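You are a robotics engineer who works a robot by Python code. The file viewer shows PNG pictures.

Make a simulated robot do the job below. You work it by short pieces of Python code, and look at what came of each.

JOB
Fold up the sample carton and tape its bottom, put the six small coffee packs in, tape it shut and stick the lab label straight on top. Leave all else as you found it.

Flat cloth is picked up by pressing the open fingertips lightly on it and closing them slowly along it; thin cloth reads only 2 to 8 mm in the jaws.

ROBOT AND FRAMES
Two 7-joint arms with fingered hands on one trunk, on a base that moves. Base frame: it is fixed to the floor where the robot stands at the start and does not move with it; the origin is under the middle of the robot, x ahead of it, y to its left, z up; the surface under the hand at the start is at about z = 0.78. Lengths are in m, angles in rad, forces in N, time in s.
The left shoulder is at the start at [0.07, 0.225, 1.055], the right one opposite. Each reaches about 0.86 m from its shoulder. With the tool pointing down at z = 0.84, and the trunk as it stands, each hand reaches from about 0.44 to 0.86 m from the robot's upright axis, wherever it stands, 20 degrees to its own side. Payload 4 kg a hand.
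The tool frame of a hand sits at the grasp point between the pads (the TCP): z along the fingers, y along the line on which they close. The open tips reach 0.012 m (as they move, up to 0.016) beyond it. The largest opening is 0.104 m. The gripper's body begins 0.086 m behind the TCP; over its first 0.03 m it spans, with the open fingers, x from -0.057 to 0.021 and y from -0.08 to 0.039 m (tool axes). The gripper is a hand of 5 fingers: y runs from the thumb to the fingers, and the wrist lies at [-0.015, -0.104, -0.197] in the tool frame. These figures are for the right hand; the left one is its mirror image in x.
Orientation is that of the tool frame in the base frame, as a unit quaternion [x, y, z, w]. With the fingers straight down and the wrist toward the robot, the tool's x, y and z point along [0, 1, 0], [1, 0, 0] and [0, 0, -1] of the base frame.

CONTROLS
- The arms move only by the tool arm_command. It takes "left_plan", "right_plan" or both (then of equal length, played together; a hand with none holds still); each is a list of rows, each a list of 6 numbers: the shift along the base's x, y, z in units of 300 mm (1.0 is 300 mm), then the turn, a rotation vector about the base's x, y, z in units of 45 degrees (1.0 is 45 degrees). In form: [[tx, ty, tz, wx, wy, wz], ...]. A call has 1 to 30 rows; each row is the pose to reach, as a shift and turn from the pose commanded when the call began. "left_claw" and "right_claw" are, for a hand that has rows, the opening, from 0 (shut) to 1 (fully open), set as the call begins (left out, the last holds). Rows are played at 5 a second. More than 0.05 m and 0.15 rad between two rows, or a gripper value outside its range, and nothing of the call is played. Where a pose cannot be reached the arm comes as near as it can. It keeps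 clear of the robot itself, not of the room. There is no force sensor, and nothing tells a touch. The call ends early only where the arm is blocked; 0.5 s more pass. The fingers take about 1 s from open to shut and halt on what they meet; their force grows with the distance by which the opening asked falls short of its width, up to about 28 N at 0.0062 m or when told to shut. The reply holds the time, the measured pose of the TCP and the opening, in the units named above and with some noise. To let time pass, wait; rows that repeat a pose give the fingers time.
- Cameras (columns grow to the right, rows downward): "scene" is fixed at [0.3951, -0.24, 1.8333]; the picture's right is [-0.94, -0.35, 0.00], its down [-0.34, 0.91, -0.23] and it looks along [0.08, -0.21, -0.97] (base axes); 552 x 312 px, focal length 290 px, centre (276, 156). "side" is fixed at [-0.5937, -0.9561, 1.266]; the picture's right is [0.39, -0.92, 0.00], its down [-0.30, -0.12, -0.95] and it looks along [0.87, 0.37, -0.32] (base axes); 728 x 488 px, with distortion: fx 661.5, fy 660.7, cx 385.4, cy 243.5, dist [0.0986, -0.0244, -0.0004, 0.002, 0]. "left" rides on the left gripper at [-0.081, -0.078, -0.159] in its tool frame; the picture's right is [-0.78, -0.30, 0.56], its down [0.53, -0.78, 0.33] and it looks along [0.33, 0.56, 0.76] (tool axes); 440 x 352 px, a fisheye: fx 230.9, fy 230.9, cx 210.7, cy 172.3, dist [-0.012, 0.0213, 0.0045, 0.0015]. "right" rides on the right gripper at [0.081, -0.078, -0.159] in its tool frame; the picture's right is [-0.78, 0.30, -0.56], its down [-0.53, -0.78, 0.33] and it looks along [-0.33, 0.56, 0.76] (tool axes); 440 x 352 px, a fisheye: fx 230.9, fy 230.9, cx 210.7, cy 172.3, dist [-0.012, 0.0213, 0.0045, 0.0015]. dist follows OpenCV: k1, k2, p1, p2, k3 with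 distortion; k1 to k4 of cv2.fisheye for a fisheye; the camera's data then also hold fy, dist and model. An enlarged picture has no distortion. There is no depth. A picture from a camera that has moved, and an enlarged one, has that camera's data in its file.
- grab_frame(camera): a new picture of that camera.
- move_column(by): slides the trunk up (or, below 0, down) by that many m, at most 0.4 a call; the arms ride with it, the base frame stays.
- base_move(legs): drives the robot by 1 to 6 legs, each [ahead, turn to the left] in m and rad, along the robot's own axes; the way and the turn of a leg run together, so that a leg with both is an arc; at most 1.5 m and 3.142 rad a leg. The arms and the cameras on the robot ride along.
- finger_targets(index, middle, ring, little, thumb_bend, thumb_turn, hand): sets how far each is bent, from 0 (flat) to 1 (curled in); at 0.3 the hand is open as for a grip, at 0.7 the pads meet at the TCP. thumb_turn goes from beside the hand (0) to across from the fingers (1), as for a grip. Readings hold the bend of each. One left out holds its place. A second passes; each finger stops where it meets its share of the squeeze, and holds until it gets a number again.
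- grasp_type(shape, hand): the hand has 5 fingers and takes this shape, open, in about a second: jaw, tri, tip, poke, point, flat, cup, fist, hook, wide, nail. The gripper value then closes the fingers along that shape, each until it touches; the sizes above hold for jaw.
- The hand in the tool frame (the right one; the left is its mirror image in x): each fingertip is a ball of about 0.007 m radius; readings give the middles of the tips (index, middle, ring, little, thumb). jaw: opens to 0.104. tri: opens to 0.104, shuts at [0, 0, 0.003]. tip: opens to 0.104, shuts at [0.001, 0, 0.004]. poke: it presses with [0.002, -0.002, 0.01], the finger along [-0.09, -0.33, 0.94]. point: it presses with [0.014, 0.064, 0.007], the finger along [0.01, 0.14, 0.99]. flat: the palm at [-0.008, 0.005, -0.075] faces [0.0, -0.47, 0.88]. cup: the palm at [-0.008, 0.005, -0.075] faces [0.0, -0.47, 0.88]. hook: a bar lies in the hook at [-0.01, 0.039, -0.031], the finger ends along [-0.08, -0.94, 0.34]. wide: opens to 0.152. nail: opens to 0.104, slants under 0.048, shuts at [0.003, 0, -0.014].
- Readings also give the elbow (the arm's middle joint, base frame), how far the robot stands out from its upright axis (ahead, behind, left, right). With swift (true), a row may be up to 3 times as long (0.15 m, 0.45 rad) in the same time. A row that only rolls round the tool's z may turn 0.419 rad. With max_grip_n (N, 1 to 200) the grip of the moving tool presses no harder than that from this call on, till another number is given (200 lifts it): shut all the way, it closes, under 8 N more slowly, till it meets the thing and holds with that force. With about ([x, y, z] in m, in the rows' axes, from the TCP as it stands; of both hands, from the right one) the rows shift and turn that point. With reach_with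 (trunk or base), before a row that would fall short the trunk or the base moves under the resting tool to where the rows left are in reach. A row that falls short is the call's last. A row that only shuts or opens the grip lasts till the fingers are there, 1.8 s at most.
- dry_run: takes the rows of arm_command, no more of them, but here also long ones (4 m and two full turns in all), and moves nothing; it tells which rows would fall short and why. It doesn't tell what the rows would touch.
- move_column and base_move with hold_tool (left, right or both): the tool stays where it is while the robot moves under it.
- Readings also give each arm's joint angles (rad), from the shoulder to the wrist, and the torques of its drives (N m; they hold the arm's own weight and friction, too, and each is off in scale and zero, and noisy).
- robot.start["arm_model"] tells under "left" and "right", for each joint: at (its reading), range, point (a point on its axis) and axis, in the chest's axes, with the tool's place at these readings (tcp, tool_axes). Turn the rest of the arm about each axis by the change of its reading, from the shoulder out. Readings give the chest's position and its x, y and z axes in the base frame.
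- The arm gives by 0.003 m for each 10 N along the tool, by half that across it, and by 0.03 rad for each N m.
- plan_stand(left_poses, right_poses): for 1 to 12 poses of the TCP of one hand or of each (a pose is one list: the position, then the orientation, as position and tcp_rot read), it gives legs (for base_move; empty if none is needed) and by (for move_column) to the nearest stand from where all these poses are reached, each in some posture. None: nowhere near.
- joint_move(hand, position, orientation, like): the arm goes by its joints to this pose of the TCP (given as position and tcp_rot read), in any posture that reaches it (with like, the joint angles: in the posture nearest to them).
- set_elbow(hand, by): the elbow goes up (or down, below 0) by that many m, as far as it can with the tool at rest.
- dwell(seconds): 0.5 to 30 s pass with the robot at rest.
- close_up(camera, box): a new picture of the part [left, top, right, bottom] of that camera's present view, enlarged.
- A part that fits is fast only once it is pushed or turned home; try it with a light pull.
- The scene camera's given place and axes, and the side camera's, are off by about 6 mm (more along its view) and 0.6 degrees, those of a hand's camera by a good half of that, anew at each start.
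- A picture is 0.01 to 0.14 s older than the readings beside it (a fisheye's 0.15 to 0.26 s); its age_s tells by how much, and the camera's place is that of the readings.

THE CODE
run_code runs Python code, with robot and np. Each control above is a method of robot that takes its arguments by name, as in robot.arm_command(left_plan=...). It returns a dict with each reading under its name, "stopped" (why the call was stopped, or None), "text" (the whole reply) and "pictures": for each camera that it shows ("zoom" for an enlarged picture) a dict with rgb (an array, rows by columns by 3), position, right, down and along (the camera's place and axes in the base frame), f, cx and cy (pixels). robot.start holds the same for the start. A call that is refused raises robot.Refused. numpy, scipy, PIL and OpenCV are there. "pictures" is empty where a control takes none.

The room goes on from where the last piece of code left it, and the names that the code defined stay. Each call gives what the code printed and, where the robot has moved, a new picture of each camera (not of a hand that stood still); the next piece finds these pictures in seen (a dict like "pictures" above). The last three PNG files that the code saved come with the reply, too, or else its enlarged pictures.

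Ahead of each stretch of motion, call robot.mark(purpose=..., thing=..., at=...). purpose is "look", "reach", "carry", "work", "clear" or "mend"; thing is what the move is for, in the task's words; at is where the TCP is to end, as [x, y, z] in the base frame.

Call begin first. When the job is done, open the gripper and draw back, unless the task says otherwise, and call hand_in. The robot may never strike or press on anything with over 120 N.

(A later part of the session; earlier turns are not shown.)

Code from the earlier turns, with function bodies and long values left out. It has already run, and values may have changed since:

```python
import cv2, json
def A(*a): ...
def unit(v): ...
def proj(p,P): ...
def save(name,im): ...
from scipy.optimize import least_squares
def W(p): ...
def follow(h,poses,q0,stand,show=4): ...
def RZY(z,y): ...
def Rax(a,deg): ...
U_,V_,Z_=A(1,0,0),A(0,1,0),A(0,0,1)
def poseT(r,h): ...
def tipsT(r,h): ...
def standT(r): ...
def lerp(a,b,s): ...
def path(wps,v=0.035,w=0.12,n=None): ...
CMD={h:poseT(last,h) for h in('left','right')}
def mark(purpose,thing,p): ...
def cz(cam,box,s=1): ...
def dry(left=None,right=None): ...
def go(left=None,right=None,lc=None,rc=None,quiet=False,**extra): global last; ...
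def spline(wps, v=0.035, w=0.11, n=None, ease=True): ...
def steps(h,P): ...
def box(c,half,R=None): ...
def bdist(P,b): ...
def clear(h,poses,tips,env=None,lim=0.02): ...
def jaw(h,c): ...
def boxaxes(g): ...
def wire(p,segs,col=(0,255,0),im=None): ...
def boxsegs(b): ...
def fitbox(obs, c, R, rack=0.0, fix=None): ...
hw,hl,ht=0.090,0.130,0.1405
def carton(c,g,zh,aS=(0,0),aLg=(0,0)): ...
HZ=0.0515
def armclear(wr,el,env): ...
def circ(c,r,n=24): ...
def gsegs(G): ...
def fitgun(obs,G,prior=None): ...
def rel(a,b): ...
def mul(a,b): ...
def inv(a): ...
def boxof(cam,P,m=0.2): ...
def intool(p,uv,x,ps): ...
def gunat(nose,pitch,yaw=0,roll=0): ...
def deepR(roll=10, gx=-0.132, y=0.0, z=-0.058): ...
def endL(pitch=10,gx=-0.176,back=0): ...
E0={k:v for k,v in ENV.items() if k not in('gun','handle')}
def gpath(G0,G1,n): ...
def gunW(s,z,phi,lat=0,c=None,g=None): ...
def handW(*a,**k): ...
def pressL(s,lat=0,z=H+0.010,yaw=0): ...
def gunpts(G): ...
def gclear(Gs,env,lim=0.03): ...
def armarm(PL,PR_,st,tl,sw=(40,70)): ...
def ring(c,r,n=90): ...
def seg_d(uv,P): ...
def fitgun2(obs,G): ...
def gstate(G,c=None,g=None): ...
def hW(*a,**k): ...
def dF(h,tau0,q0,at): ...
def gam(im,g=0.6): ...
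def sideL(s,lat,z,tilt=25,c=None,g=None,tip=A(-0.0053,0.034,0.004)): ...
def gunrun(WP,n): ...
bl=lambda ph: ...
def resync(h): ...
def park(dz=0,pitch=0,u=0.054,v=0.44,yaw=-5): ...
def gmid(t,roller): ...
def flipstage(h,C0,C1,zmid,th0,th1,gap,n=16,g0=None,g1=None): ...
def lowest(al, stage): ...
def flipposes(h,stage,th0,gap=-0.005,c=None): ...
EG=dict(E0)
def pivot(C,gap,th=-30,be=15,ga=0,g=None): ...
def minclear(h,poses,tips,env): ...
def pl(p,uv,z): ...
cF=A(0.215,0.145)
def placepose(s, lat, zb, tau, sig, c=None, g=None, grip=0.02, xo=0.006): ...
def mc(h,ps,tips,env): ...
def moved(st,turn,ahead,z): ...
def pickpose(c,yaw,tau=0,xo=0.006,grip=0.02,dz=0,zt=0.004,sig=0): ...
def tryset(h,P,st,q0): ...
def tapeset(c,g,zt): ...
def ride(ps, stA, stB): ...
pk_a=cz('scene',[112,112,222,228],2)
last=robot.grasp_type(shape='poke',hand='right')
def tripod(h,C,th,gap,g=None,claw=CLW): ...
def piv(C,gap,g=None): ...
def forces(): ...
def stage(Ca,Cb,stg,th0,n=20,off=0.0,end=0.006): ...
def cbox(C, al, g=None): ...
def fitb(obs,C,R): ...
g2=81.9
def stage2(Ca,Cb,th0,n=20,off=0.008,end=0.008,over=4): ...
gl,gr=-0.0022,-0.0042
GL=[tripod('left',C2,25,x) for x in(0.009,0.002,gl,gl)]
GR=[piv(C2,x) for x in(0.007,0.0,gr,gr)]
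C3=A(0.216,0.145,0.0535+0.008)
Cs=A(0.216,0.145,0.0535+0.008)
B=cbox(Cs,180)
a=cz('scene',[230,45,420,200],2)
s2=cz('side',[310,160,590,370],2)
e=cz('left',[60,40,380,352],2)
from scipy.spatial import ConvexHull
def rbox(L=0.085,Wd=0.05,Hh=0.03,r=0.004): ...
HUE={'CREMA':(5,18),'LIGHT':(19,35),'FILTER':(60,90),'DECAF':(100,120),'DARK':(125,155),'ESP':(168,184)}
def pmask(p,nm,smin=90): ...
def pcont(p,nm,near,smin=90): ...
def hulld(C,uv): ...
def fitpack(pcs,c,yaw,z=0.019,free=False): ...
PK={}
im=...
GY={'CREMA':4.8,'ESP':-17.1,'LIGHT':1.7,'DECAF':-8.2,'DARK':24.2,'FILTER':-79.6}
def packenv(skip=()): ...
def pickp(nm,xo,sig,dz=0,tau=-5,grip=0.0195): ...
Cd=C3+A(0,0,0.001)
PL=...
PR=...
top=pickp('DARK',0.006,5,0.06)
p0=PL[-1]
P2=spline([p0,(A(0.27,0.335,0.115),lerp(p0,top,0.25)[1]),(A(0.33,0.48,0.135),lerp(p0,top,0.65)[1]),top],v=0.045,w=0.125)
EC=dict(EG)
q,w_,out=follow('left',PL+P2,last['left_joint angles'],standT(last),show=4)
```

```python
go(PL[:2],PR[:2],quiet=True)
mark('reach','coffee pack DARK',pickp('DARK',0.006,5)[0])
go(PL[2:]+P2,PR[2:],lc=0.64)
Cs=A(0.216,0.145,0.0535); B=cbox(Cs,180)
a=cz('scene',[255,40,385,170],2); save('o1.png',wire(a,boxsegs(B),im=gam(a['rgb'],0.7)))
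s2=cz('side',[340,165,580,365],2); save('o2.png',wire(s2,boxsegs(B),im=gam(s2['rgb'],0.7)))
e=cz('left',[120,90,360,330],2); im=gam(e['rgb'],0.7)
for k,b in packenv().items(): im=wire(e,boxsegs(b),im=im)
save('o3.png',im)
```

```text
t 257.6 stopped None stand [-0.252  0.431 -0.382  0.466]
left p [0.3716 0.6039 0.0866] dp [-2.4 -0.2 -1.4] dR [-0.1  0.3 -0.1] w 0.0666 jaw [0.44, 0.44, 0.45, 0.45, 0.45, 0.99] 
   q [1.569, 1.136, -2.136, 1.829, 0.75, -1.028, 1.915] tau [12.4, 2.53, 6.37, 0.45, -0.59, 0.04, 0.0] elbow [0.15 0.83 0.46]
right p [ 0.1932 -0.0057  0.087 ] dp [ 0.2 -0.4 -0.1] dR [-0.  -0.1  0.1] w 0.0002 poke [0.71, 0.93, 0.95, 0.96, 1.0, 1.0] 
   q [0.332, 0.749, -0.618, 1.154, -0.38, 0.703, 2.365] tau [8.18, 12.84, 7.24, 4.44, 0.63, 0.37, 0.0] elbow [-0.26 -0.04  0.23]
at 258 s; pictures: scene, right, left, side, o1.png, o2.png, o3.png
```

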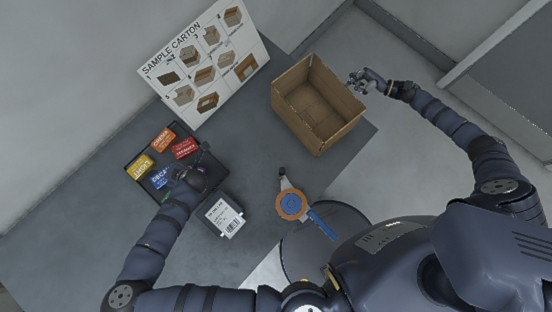

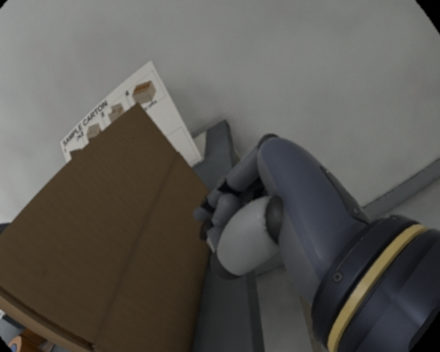

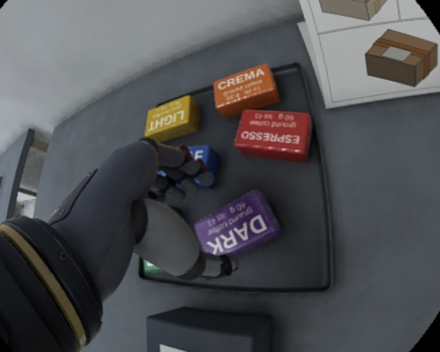

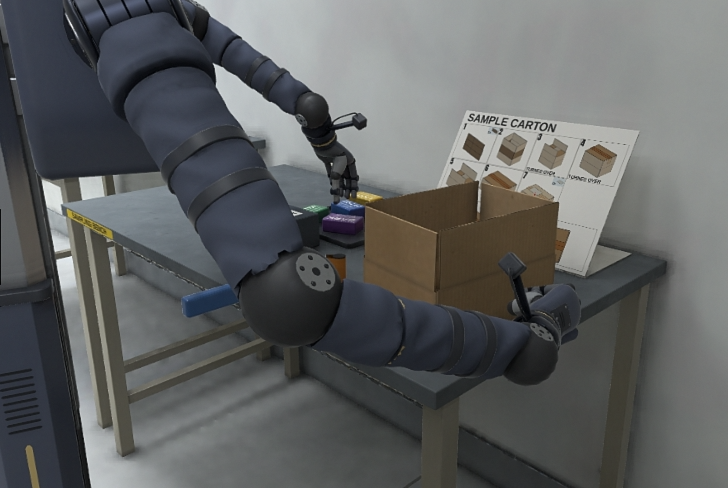

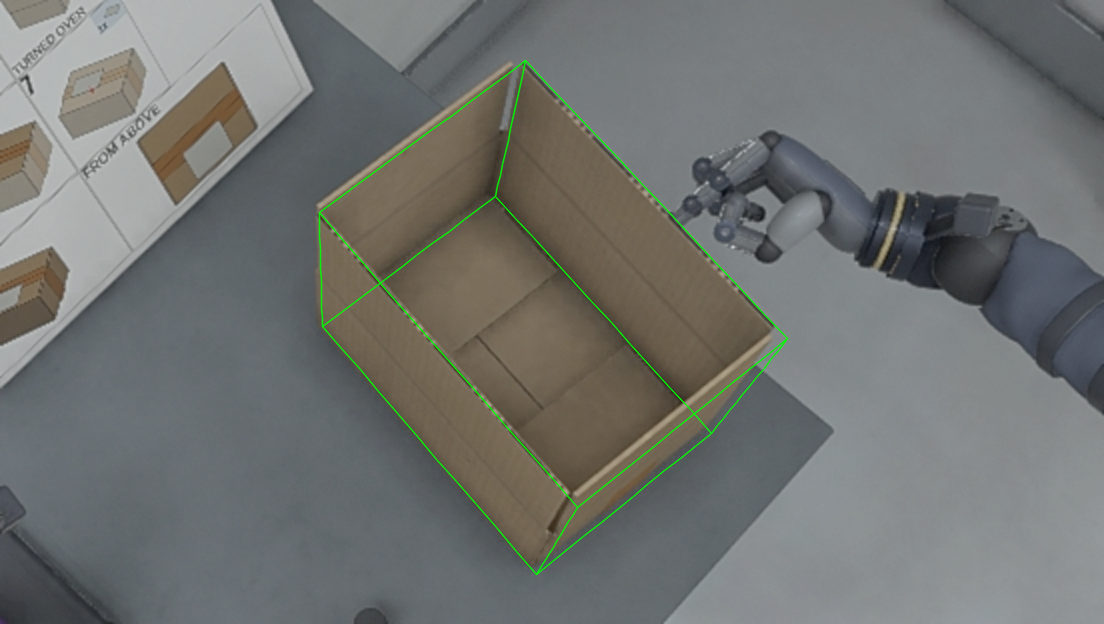

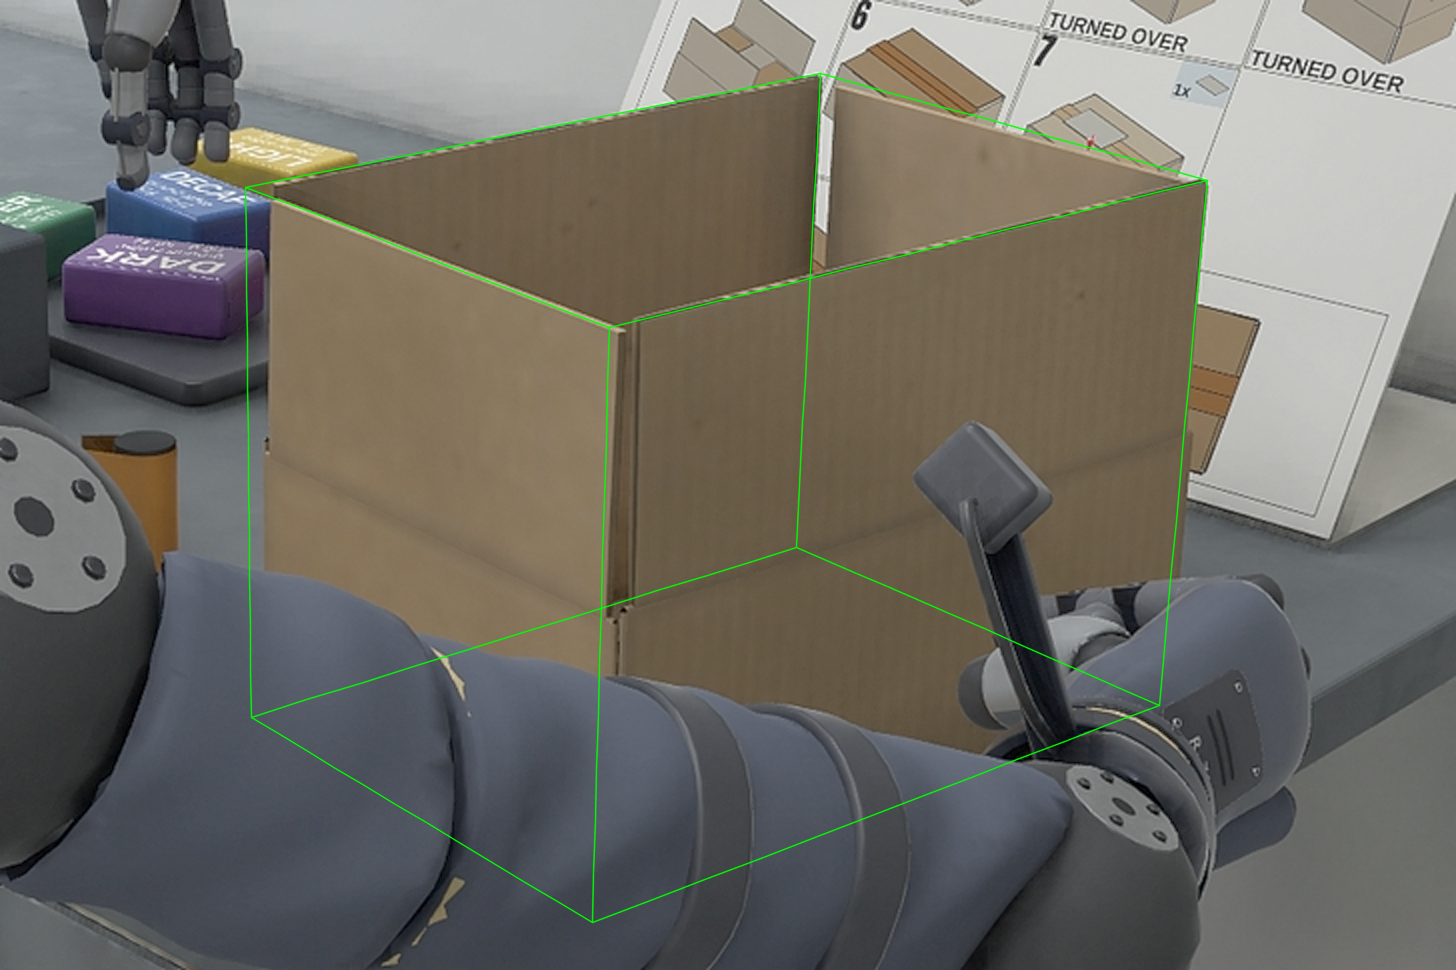

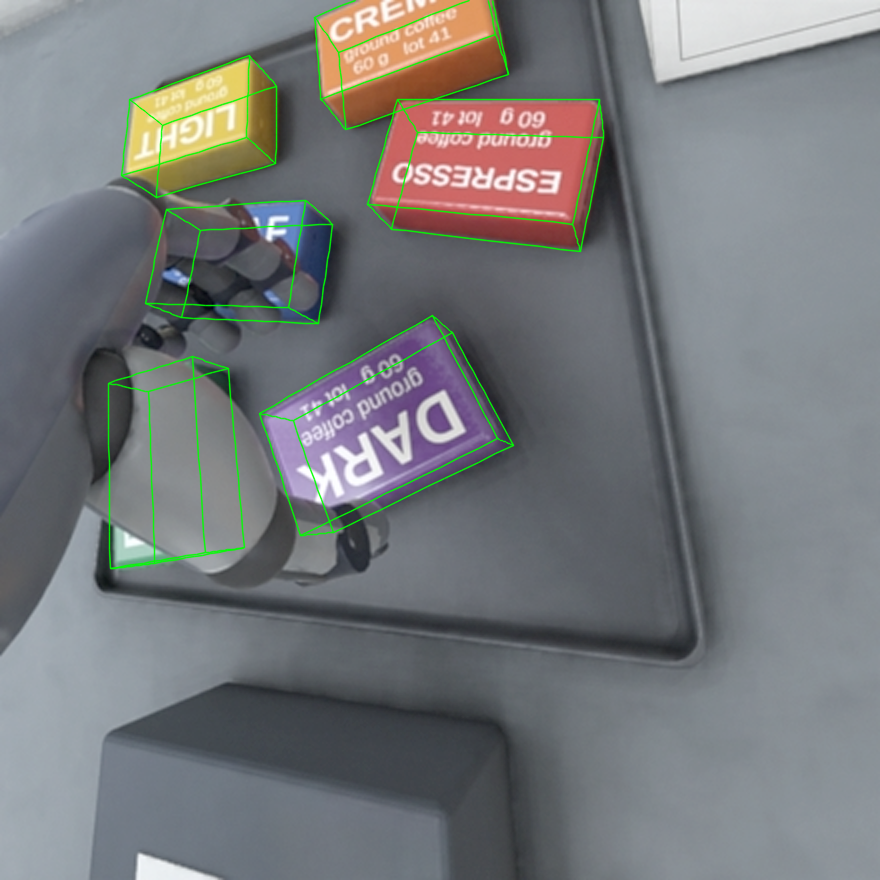

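```python
obs=[(s2,(620,613),(-hw,hl,HZ)),(s2,(268,448),(hw+0.001,hl,HZ)),(s2,(1189,432),(-hw-0.001,-hl,HZ)),(s2,(820,267),(hw,-hl,HZ)),
     (a,(550,532),(hw,hl,HZ)),(a,(503,131),(-hw,-hl,HZ)),(a,(496,199),(-0.088,-0.128,-HZ+0.005)),(a,(322,215),(hw,-hl+0.003,HZ+0.089)),(a,(526,64),(-hw,-hl+0.003,HZ+0.089)),(a,(772,324),(-hw,hl-0.003,HZ+0.089))]
Cs,Rs,rk=fitbox(obs,Cs,Rax(Z_,g2))
cF=Cs[:2].copy(); gF=Rs.as_euler('ZYX',degrees=True)[0]; b1,b2=boxaxes(gF)
for uv in((455,350),(557,272),(628,347),(518,430),(479,337),(543,408)):
    P=pl(a,uv,0.008)-Cs; print('floor pt s %.4f lat %.4f'%(-P@b1,P@b2))
def placepose(s,lat,zb,tau,sig,PIN):
    b1,b2=boxaxes(gF); f=-b1; R=Rax(f,-sig)*Rax(b2,-tau)*RZY(-Z_,f)
    K=(R*PIN[1]).apply(rbox(0.085,0.052)); d=(R*PIN[1]).apply([1,0,0]); dy=(np.degrees(np.arctan2(d[1],d[0]))-gF+90)%180-90; R=Rax(Z_,-dy)*R
    return (A(cF[0],cF[1],zb-K[:,2].min())+f*s+b2*lat-R.apply(PIN[0]),R)
def packpose(nm): return (PK[nm][0],Rax(Z_,PK[nm][1]))
SL={'DARK':(0.052,-0.044,0.006,-8,6),'FILTER':(0.052,0.044,0.023,-10,0),'DECAF':(-0.03,-0.044,0.006,-10,6),'ESP':(-0.03,0.044,0.023,-15,0),'CREMA':(-0.02,-0.044,0.006,-5,4),'LIGHT':(-0.02,0.044,0.02,-8,0)}
CE=carton(cF,gF,0.106)
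for nm,(s,lat,xo,tau,sig) in SL.items():
    pk=pickp(nm,xo,sig); PIN=rel(pk,packpose(nm)); zb=0.010+(0.03 if nm in('CREMA','LIGHT') else 0); pp=placepose(s,lat,zb,tau,sig,PIN)
    print(nm,pp[0].round(3),mc('left',pp,jaw('left',0.58),CE),'pick',mc('left',pk,jaw('left',0.64),{**packenv([nm]),'card':E0['card'],'disp':E0['disp']}))
```

```text
centre [0.2217 0.1443 0.051 ] yaw,pitch,roll [82.1 -0.3 -0.2] rack -0.0 res mm [-0.4  0.1  0.5 -2.1 -0.6  0.4 -1.  13.4  1.1  0.   1.6 -1.  -4.5 -2.5 -0.  -1.5 -1.8  0.3  1.1  3.8]
floor pt s 0.0419 lat 0.0238
floor pt s 0.0414 lat -0.0842
floor pt s -0.0435 lat -0.0856
floor pt s -0.0410 lat 0.0286
floor pt s 0.0383 lat 0.0016
floor pt s -0.0395 lat 0.0012
DARK [0.267 0.088 0.035] (0.0094, 'wallR', 'f1') pick (0.0073, 'DECAF', 'f1')
FILTER [0.277 0.158 0.035] (0.0055, 'flapF', 'palm') pick (0.007, 'DARK', 'f2')
DECAF [0.186 0.099 0.036] (0.0031, 'flapL', 'wrist') pick (0.0062, 'LIGHT', 'f1')
ESP [0.197 0.169 0.037] (0.0055, 'flapF', 'palm') pick (0.0043, 'CREMA', 'f3')
CREMA [0.195 0.098 0.064] (0.0143, 'flapL', 'wrist') pick (-0.0022, 'ESP', 'thumb')
LIGHT [0.206 0.171 0.065] (0.0025, 'flapF', 'palm') pick (0.0125, 'DECAF', 'thumb')
at 258 s; pictures: none, as the robot has not moved
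```

```python
SL['DECAF']=(-0.03,-0.044,0.006,-15,5); SL['ESP']=(-0.03,0.044,0.023,-17,0); SL['LIGHT']=(-0.02,0.044,0.023,-10,0)
def errL(): return poseT(last,'left')[0]-CMD['left'][0]
def grab(nm,n=4):
    s,lat,xo,tau,sig=SL[nm]; pk=pickp(nm,xo,sig); e_=errL()*A(1,1,0.5); tgt=(pk[0]-e_,pk[1])
    go(spline([CMD['left'],(tgt[0]+A(0,0,0.03),tgt[1]),tgt],n=n),quiet=True)
    print('at pack, off mm',((poseT(last,'left')[0]-pk[0])*1000).round(1))
    go([tgt],lc=0.0,max_grip_n=9,quiet=True)
    print('width',last['left_grip_width'],last['left_bend'],'t',last['time']); print(tipsT(last,'left').round(4))
    return rel(poseT(last,'left'),packpose(nm))
def packbox(ps,PIN): g=mul(ps,PIN); return box(g[0],[0.0425,0.026,0.015],g[1])
def viewpack(PIN,name='o3.png'):
    global e
    e=cz('left',[130,130,330,330],2); save(name,wire(e,boxsegs(packbox(poseT(last,'left'),PIN)),im=gam(e['rgb'],0.7)))
PIN=grab('DARK'); viewpack(PIN)
```

```text
at pack, off mm [1.7 0.5 0.4]
width 0.0483 [0.52, 0.53, 0.53, 0.44, 0.51, 1.0] t 260.1
[[0.4058 0.6107 0.0223]
 [0.3985 0.6263 0.0213]
 [0.3911 0.6402 0.0218]
 [0.3983 0.662  0.0324]
 [0.3456 0.5907 0.0286]]
at 260 s; pictures: scene, left, side, o3.png
```

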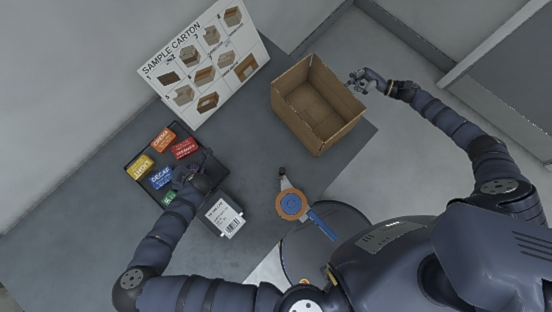

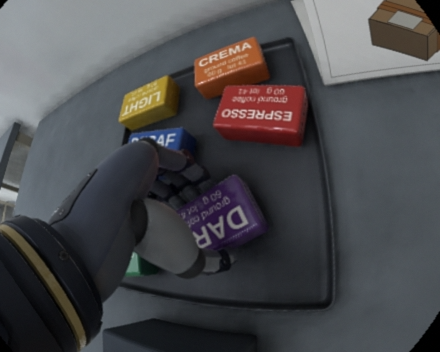

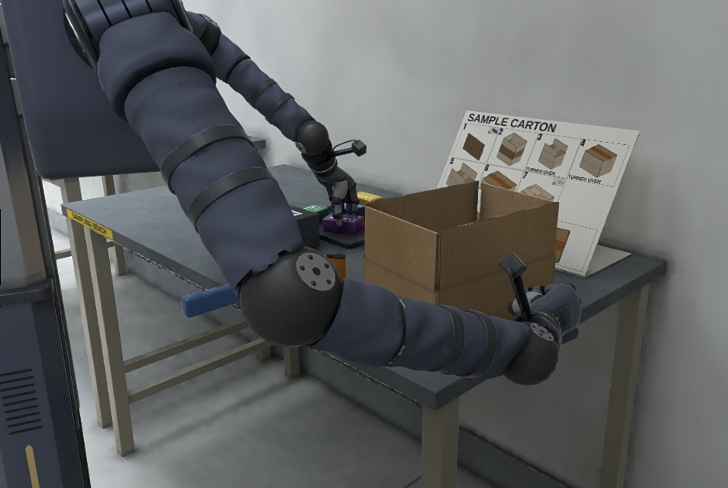

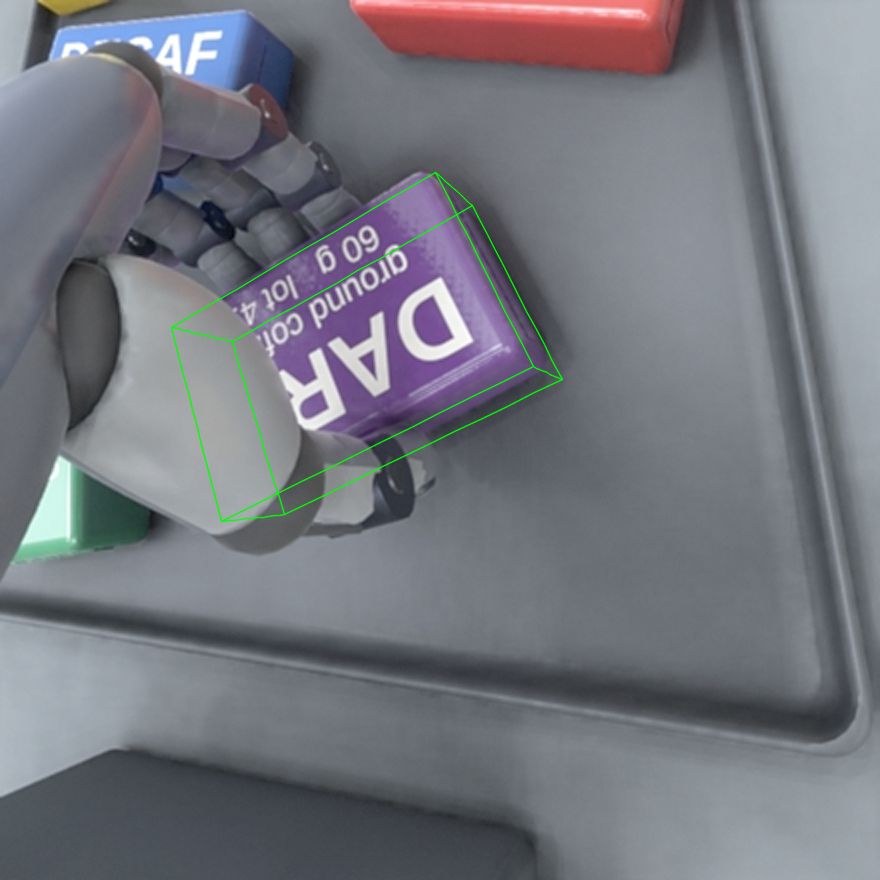

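```python
def carrypath(nm,PIN,zb,hover=0.012):
    s,lat,xo,tau,sig=SL[nm]; p0=CMD['left']; f=lambda la,z,ss=s: placepose(ss,la,z,tau,sig,PIN)
    top=f(lat*0.55+0.03,0.222,s-0.015 if s>0 else s+0.005); mid=lerp(p0,top,0.5); mid=(A(mid[0][0]-0.01,mid[0][1]+0.03,0.205),lerp(p0,top,0.62)[1])
    WP=[p0,(p0[0]+A(-0.003,-0.003,0.05),lerp(p0,top,0.03)[1]),mid,top,f(lat*0.6,0.165,s-0.01 if s>0 else s),f(lat*0.8,zb+0.07,s-0.004 if s>0 else s),f(lat,zb+hover)]
    P=spline(WP,v=0.042,w=0.12)
    while steps('left',P)[0]>0.049 or steps('left',P)[1]>0.148: P=spline(WP,n=len(P)+1)
    return P
def checkpath(P,PIN,env,claw=0.5):
    Q=path([CMD['left']]+P,n=3); clear('left',Q,jaw('left',claw),env=env,lim=0.012)
    if PIN is not None:
        K=rbox(0.085,0.051); out={}
        for i,ps in enumerate(Q[3:]):
            g=mul(ps,PIN); X=g[0]+g[1].apply(K)
            for k,b in env.items():
                d=bdist(X,b).min()
                if d<0.012 and (k not in out or d<out[k][0]): out[k]=(round(float(d),4),i+3)
        print('pack clearance',out,'of',len(Q))
left_=['FILTER','DECAF','ESP','CREMA','LIGHT']
def envnow(): return {**{k:v for k,v in EG.items() if k not in('table','tray')},**CE,**packenv([k for k in PK if k not in left_])}
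P=carrypath('DARK',PIN,0.008); print(len(P),steps('left',P)); checkpath(P,PIN,envnow()); dry(P)
q,w_,out=follow('left',P,last['left_joint angles'],standT(last),show=5); print(min(armclear(o[2][5],o[2][3],CE) for o in out))
```

```text
22 (np.float64(0.049), 0.055)
left clearance {('wallR', 'f1'): (0.0099, 65)}
pack clearance {'wallN': (0.002, 65), 'flapN': (0.0106, 58)} of 66
every row is in reach
left fingertips at the last pose, as now bent (base frame): [[0.458, -0.76, 0.819], [0.466, -0.745, 0.817], [0.474, -0.731, 0.818], [0.496, -0.724, 0.828], [0.407, -0.723, 0.828]]
left 0 err 0.0001 [ 1.37  1.12 -1.99  1.76  0.66 -0.99  1.93] mrg 0.57 elbow [0.15 0.82 0.43] wrist [0.28 0.6  0.26]
left 5 err 0.0000 [ 1.34  1.11 -1.63  2.    0.81 -1.3   1.69] mrg 0.51 elbow [0.15 0.82 0.43] wrist [0.25 0.53 0.37]
left 10 err 0.0000 [ 1.46  0.56 -1.54  1.86  0.95 -1.54  1.72] mrg 0.47 elbow [0.22 0.65 0.44] wrist [0.21 0.34 0.43]
left 15 err 0.0000 [ 1.51  0.02 -1.59  1.29  1.01 -1.43  1.59] mrg 0.42 elbow [0.2  0.48 0.45] wrist [0.19 0.17 0.44]
left 20 err 0.0000 [ 1.21 -0.16 -1.63  0.89  0.77 -1.17  1.53] mrg 0.25 elbow [0.15 0.44 0.35] wrist [0.2  0.14 0.28]
left 21 err 0.0000 [ 1.16 -0.2  -1.62  0.79  0.74 -1.12  1.5 ] mrg 0.20 elbow [0.14 0.43 0.34] wrist [0.2  0.13 0.25]
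(0.041, 'flapF')
at 260 s; pictures: scene, side
```

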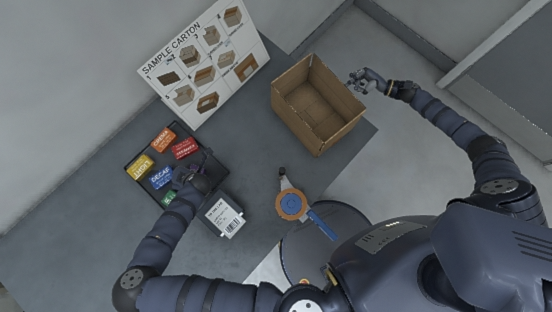

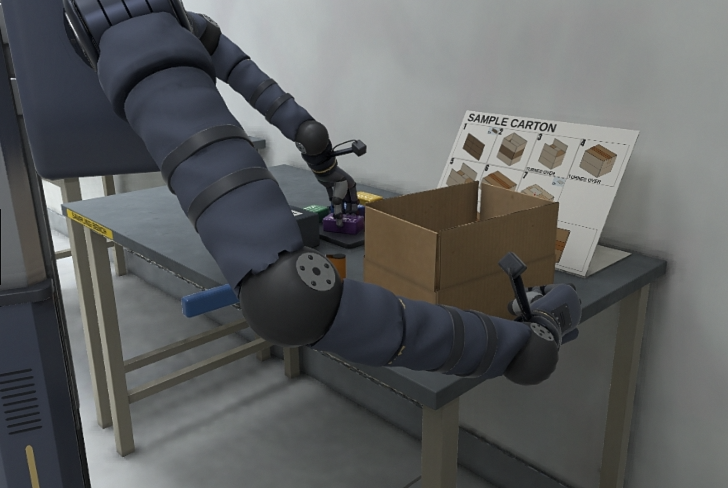

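```python
mark('carry','coffee pack DARK',placepose(*SL['DARK'][:2],0.008,*SL['DARK'][3:],PIN)[0])
go(P)
def inner():
    b1,b2=boxaxes(gF); return box(A(cF[0],cF[1],0.0545),[0.0885,0.1285,0.048],Rax(Z_,gF))
def lookin(PIN=None):
    global a,e
    S=boxsegs(inner())+(boxsegs(packbox(poseT(last,'left'),PIN)) if PIN is not None else [])
    a=cz('scene',[255,40,385,170],2); save('o1.png',wire(a,S,im=gam(a['rgb'],0.7)))
    e=cz('left',[110,80,370,340],2); save('o3.png',wire(e,S,im=gam(e['rgb'],0.7)))
lookin(PIN); s2=cz('side',[340,120,580,365],1); save('o2.png',gam(s2['rgb'],0.7))
```

```text
t 265.0 stopped None stand [-0.252  0.429 -0.382  0.466]
left p [0.268  0.0872 0.0447] dp [-0.7 -0.2 -1. ] dR [-0.1 -0.1  0. ] w 0.0466 jaw [0.53, 0.53, 0.54, 0.44, 0.51, 1.0] 
   q [1.166, -0.192, -1.641, 0.812, 0.749, -1.121, 1.517] tau [18.58, -0.35, 4.75, 1.53, -0.71, 0.2, -0.01] elbow [0.14 0.43 0.34]
right p [ 0.1926 -0.0061  0.0874] dp [-0.4 -0.7  0.3] dR [-0.  -0.1  0.1] w 0.0002 poke [0.71, 0.93, 0.95, 0.96, 1.0, 1.0] 
   q [0.333, 0.75, -0.621, 1.155, -0.377, 0.703, 2.361] tau [8.06, 12.0, 7.15, 4.11, 0.64, 0.46, -0.05] elbow [-0.26 -0.04  0.24]
at 265 s; pictures: scene, left, side, o1.png, o3.png, o2.png
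```

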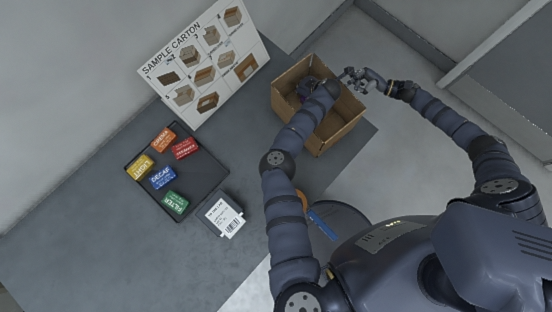

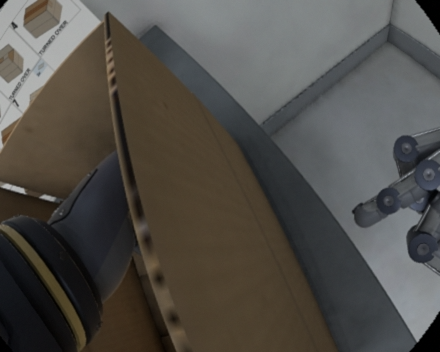

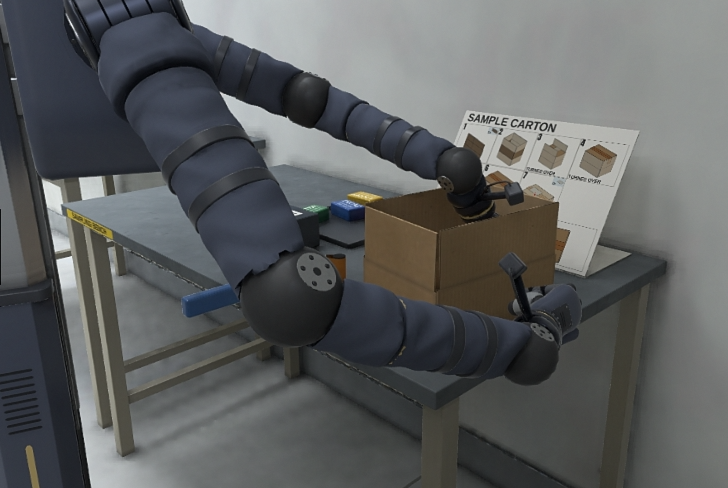

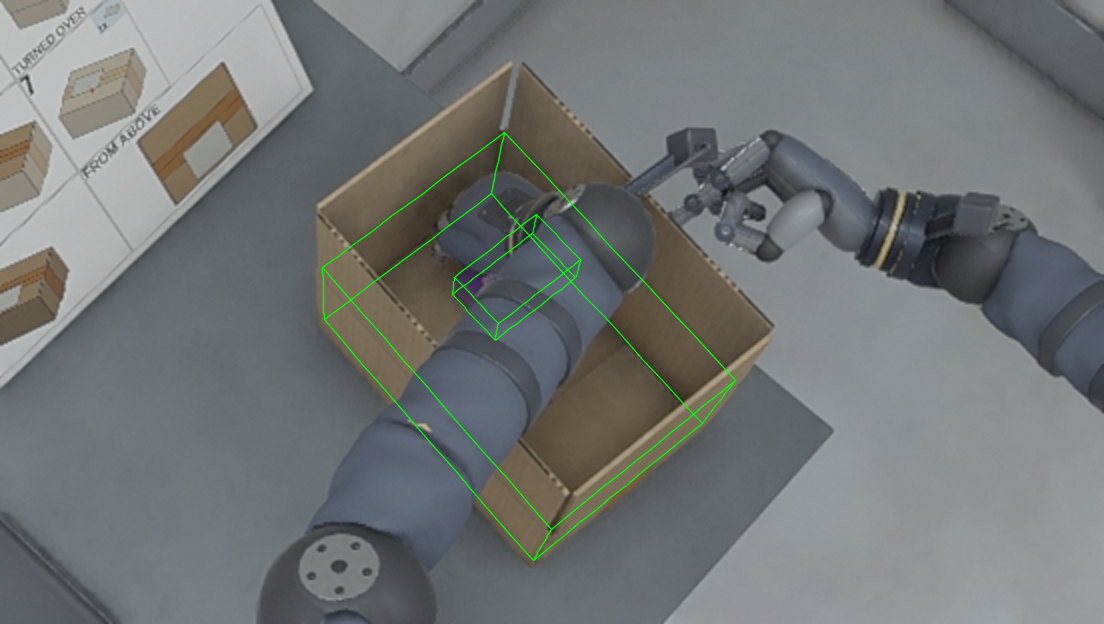

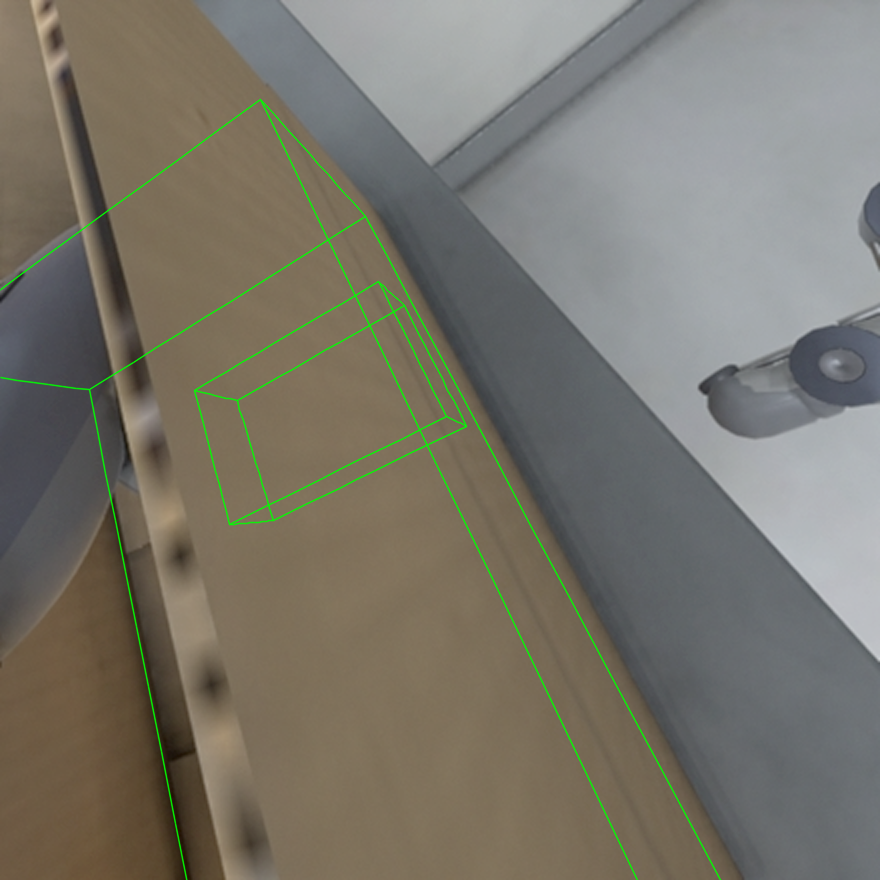

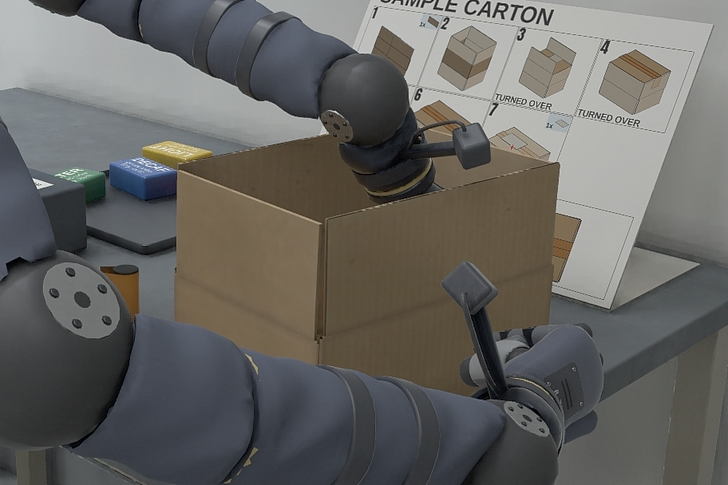

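```python
def backpath(nm,nxt):
    s,lat=SL[nm][:2]; p0=CMD['left']; b1,b2=boxaxes(gF); top=pickp(nxt,SL[nxt][2],SL[nxt][4],0.055); ds=b1*(0.01 if s>0 else 0)
    o=lambda k:lerp(p0,top,k)[1]
    w1=(p0[0]+A(0,0,0.04)-b2*lat*0.1,p0[1]); w2=(A(p0[0][0],p0[0][1],0.15)-b2*lat*0.4+ds,o(0.02)); w3=(A(p0[0][0],p0[0][1],0.232)+b2*(0.02-lat*0.4)+ds,o(0.1))
    m=(w3[0]+top[0])/2; w4=(A(m[0]-0.01,m[1]+0.02,0.215),o(0.55))
    WP=[p0,w1,w2,w3,w4,top]; P=spline(WP,v=0.042,w=0.12)
    while steps('left',P)[0]>0.049 or steps('left',P)[1]>0.148: P=spline(WP,n=len(P)+1)
    return P
def setdown(nm,PIN,zb,nxt,dl=0):
    s,lat,xo,tau,sig=SL[nm]; pp=placepose(s,lat+dl,zb,tau,sig,PIN)
    go(path([CMD['left'],pp],n=2),quiet=True); print('set down, off mm',(errL()*1000).round(1),'w',last['left_grip_width'])
    PK[nm]=(lambda g:(g[0],g[1].as_euler('ZYX',degrees=True)[0]))(mul(poseT(last,'left'),PIN))
    if nxt is None: return
    P=backpath(nm,nxt); print(len(P),steps('left',P)); checkpath(P,None,envnow(),0.62)
    mark('clear','coffee pack '+nm,P[5][0]); go([pp,pp]+P[:6],lc=0.62,quiet=True) if False else None
    mark('reach','coffee pack '+nxt,pickp(nxt,SL[nxt][2],SL[nxt][4])[0]); go([pp,pp]+P,lc=0.62)
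def looktray():
    global a,e
    a=cz('scene',[255,40,385,170],2); save('o1.png',wire(a,boxsegs(inner()),im=gam(a['rgb'],0.7)))
    e=cz('left',[120,90,360,330],2); im=gam(e['rgb'],0.7)
    for k,b in packenv().items():
        if k in left_: im=wire(e,boxsegs(b),im=im)
    save('o3.png',im)
# preview
sv=CMD['left']; CMD['left']=placepose(*SL['DARK'][:2],0.009,*SL['DARK'][3:],PIN); P=backpath('DARK','FILTER'); checkpath(P,None,envnow(),0.62); CMD['left']=sv; dry(P)
q,w_,out=follow('left',P,last['left_joint angles'],standT(last),show=5)
```

```text
left clearance {('wallR', 'f1'): (0.0064, 2), ('wallR', 'f2'): (0.0116, 2), ('flapR', 'f1'): (0.0071, 5)}
every row is in reach
left fingertips at the last pose, as now bent (base frame): [[0.723, -0.216, 0.856], [0.74, -0.219, 0.857], [0.757, -0.222, 0.86], [0.768, -0.24, 0.871], [0.742, -0.156, 0.863]]
left 0 err 0.0000 [ 1.17 -0.17 -1.6   0.85  0.73 -1.15  1.51] mrg 0.23 elbow [0.14 0.43 0.34] wrist [0.2  0.14 0.26]
left 5 err 0.0000 [ 1.35  0.01 -1.46  1.26  0.84 -1.44  1.47] mrg 0.41 elbow [0.19 0.48 0.4 ] wrist [0.19 0.16 0.4 ]
left 10 err 0.0000 [ 1.42  0.42 -1.47  1.71  0.97 -1.35  1.23] mrg 0.66 elbow [0.22 0.61 0.42] wrist [0.22 0.3  0.43]
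left 15 err 0.0000 [ 1.32  1.12 -1.43  2.04  1.22 -1.03  0.52] mrg 0.47 elbow [0.15 0.82 0.43] wrist [0.25 0.53 0.42]
left 20 err 0.0000 [ 1.11  1.43 -1.39  1.83  1.73 -0.82 -0.51] mrg 0.69 elbow [0.07 0.89 0.44] wrist [0.3  0.69 0.36]
left 25 err 0.0000 [ 0.86  1.41 -1.31  1.43  2.12 -0.89 -1.32] mrg 0.74 elbow [0.07 0.89 0.42] wrist [0.34 0.8  0.29]
at 265 s; pictures: scene, side
```

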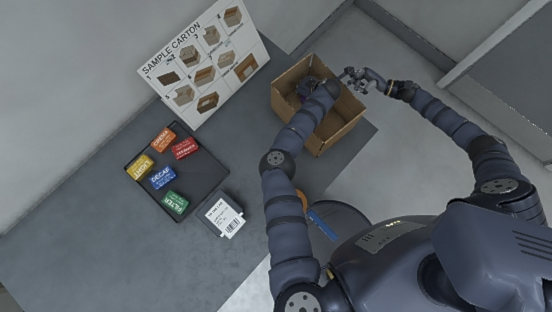

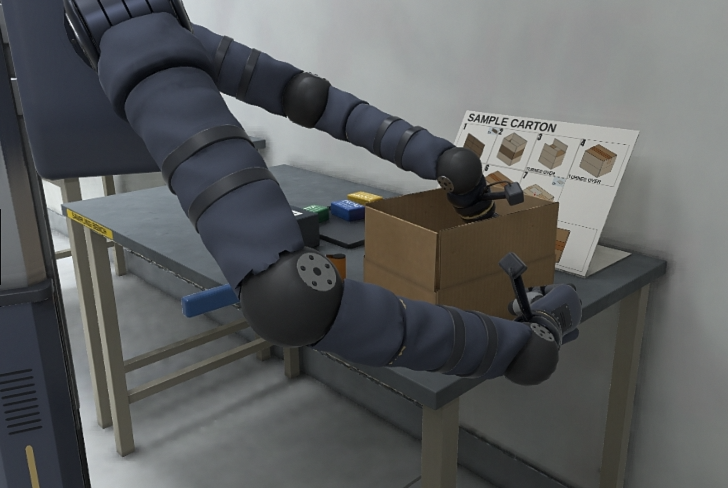

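```python
def setdown(nm,PIN,zb,nxt,dl=0,ds=0):
    s,lat,xo,tau,sig=SL[nm]; pp=placepose(s+ds,lat+dl,zb,tau,sig,PIN)
    go(path([CMD['left'],pp],n=2),quiet=True); print('set down, off mm',(errL()*1000).round(1),'w',last['left_grip_width'])
    PK[nm]=(lambda g:(g[0],g[1].as_euler('ZYX',degrees=True)[0]))(mul(poseT(last,'left'),PIN))
    mark('clear','coffee pack '+nm,pp[0]); go([pp],lc=0.62,quiet=True); print('opened',last['left_grip_width'],last['time'])
    if nxt is None: return
    P=backpath(nm,nxt); print(len(P),steps('left',P)); checkpath(P,None,envnow(),0.62)
    mark('reach','coffee pack '+nxt,pickp(nxt,SL[nxt][2],SL[nxt][4])[0]); go(P)
setdown('DARK',PIN,0.009,'FILTER'); looktray()
```

```text
set down, off mm [ 0.1 -0.6 -0.9] w 0.0466
opened 0.0661 267.3
26 (np.float64(0.0471), 0.07)
left clearance {('wallR', 'f1'): (0.0064, 2), ('wallR', 'f2'): (0.0116, 2), ('flapR', 'f1'): (0.0071, 5)}
t 273.0 stopped None stand [-0.253  0.43  -0.382  0.466]
left p [0.3352 0.7111 0.0808] dp [-1.2  0.5 -1.7] dR [-0.3  0.1 -0. ] w 0.0661 jaw [0.46, 0.45, 0.45, 0.45, 0.44, 0.99] 
   q [0.953, 1.41, -1.419, 1.431, 2.161, -0.873, -1.34] tau [8.22, 10.36, 7.52, 0.08, 0.54, 0.2, -0.02] elbow [0.07 0.89 0.43]
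right p [ 0.1931 -0.0057  0.0863] dp [ 0.1 -0.4 -0.8] dR [-0.1 -0.   0.1] w 0.0002 poke [0.71, 0.93, 0.95, 0.96, 1.0, 1.0] 
   q [0.333, 0.75, -0.621, 1.157, -0.377, 0.702, 2.363] tau [8.02, 11.99, 7.17, 4.24, 0.63, 0.39, 0.0] elbow [-0.26 -0.04  0.23]
at 273 s; pictures: scene, left, side, o1.png, o3.png
```

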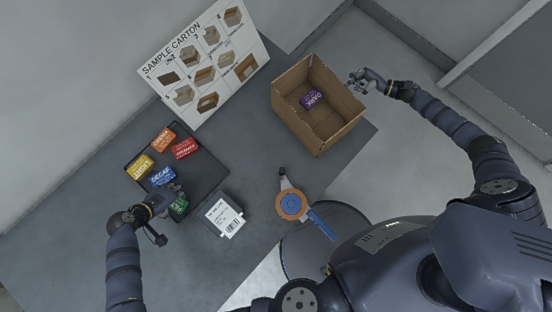

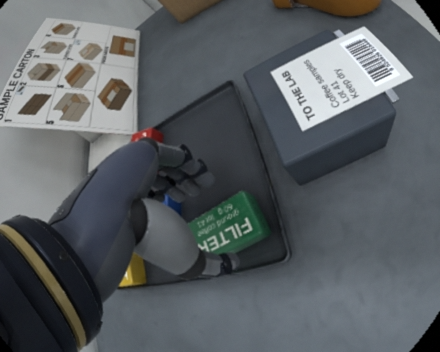

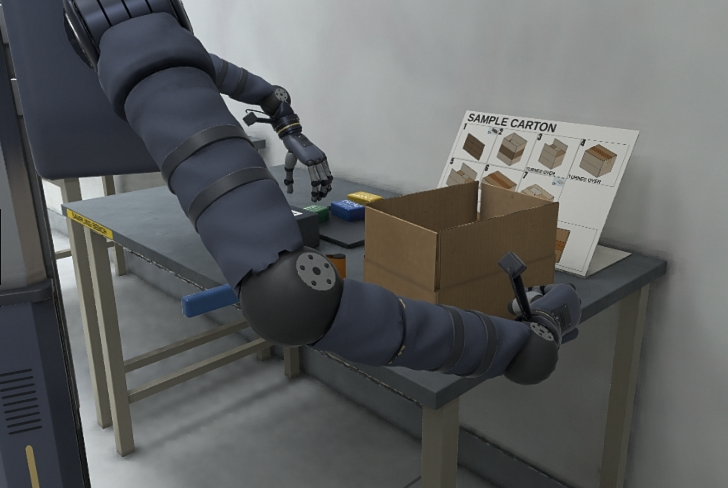

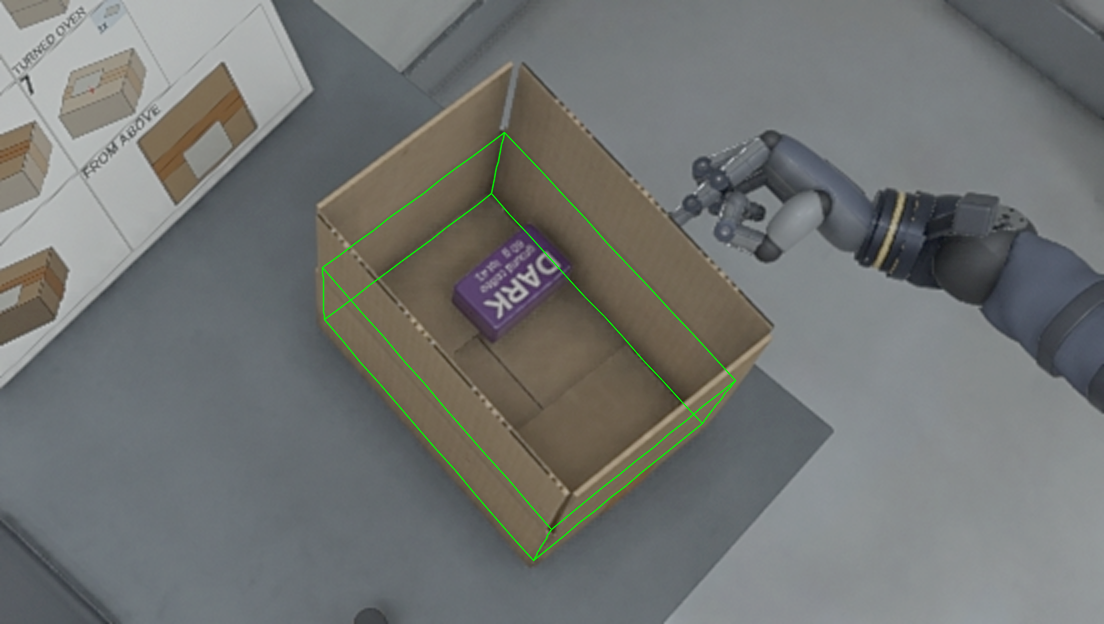

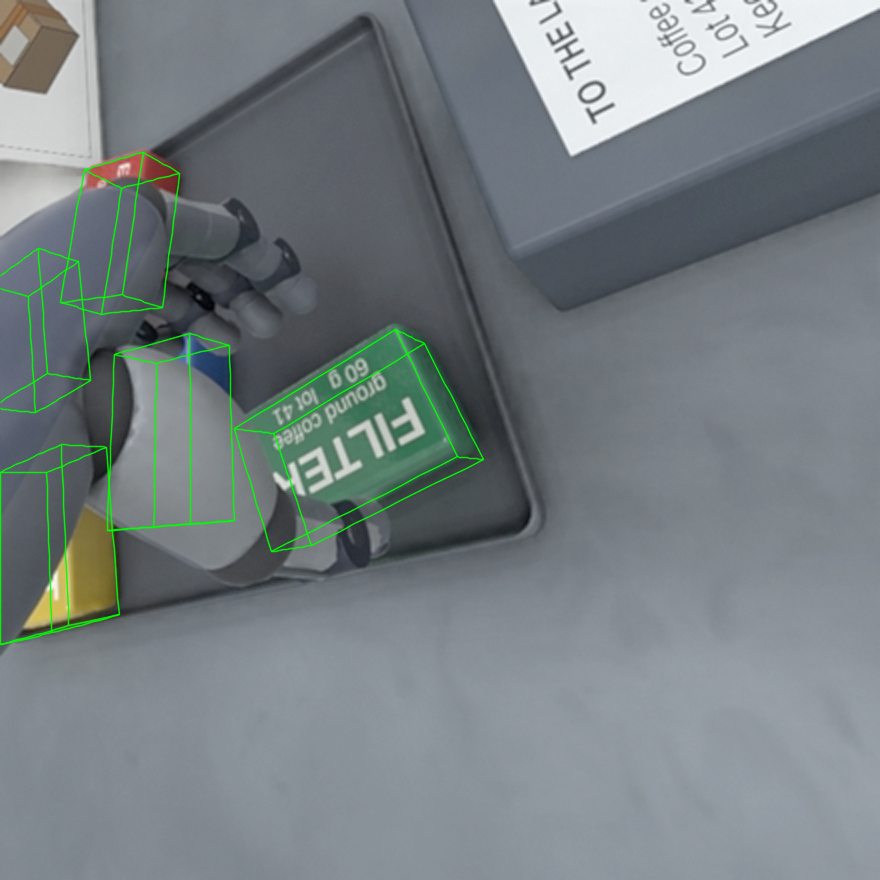

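```python
def incarton(nm,z=0.022,smin=70):
    C=pcont(a,nm,proj(a,W(PK[nm][0]))[0],smin); o=fitpack([(a,C)],PK[nm][0],PK[nm][1],z); b1,b2=boxaxes(gF); d=o[0]-A(cF[0],cF[1],0)
    print(nm,'s %.4f lat %.4f dyaw %.1f res %.2f'%(-d@b1,d@b2,(o[1]-gF+90)%180-90,o[3])); return o[:2]
print(PK['DARK']); PK['DARK']=incarton('DARK'); print(PK['DARK'])
def pickp(nm,xo,sig,dz=0,tau=-5,grip=0.018): return pickpose(PK[nm][0],GY[nm],tau,xo,grip,dz,0.004,sig)
clear('left',[pickp('FILTER',0.023,0)],jaw('left',0.62),env={**packenv(['FILTER']),'disp':E0['disp'],'label':E0['label']},lim=0.03)
PIN=grab('FILTER'); viewpack(PIN)
```

```text
(array([0.2673, 0.093 , 0.0243]), np.float64(-97.92139163237991))
DARK s 0.0575 lat -0.0487 dyaw 4.0 res 1.77
(array([0.2719, 0.0882, 0.022 ]), np.float64(-93.95755603491419))
left clearance {}
at pack, off mm [ 0.6 -1.3 -0.2]
width 0.0465 [0.54, 0.54, 0.55, 0.57, 0.53, 1.0] t 275.7
[[0.3361 0.681  0.019 ]
 [0.3521 0.6847 0.0191]
 [0.3689 0.6881 0.0237]
 [0.3835 0.6907 0.0361]
 [0.3299 0.7431 0.0258]]
at 276 s; pictures: scene, left, side, o3.png
```

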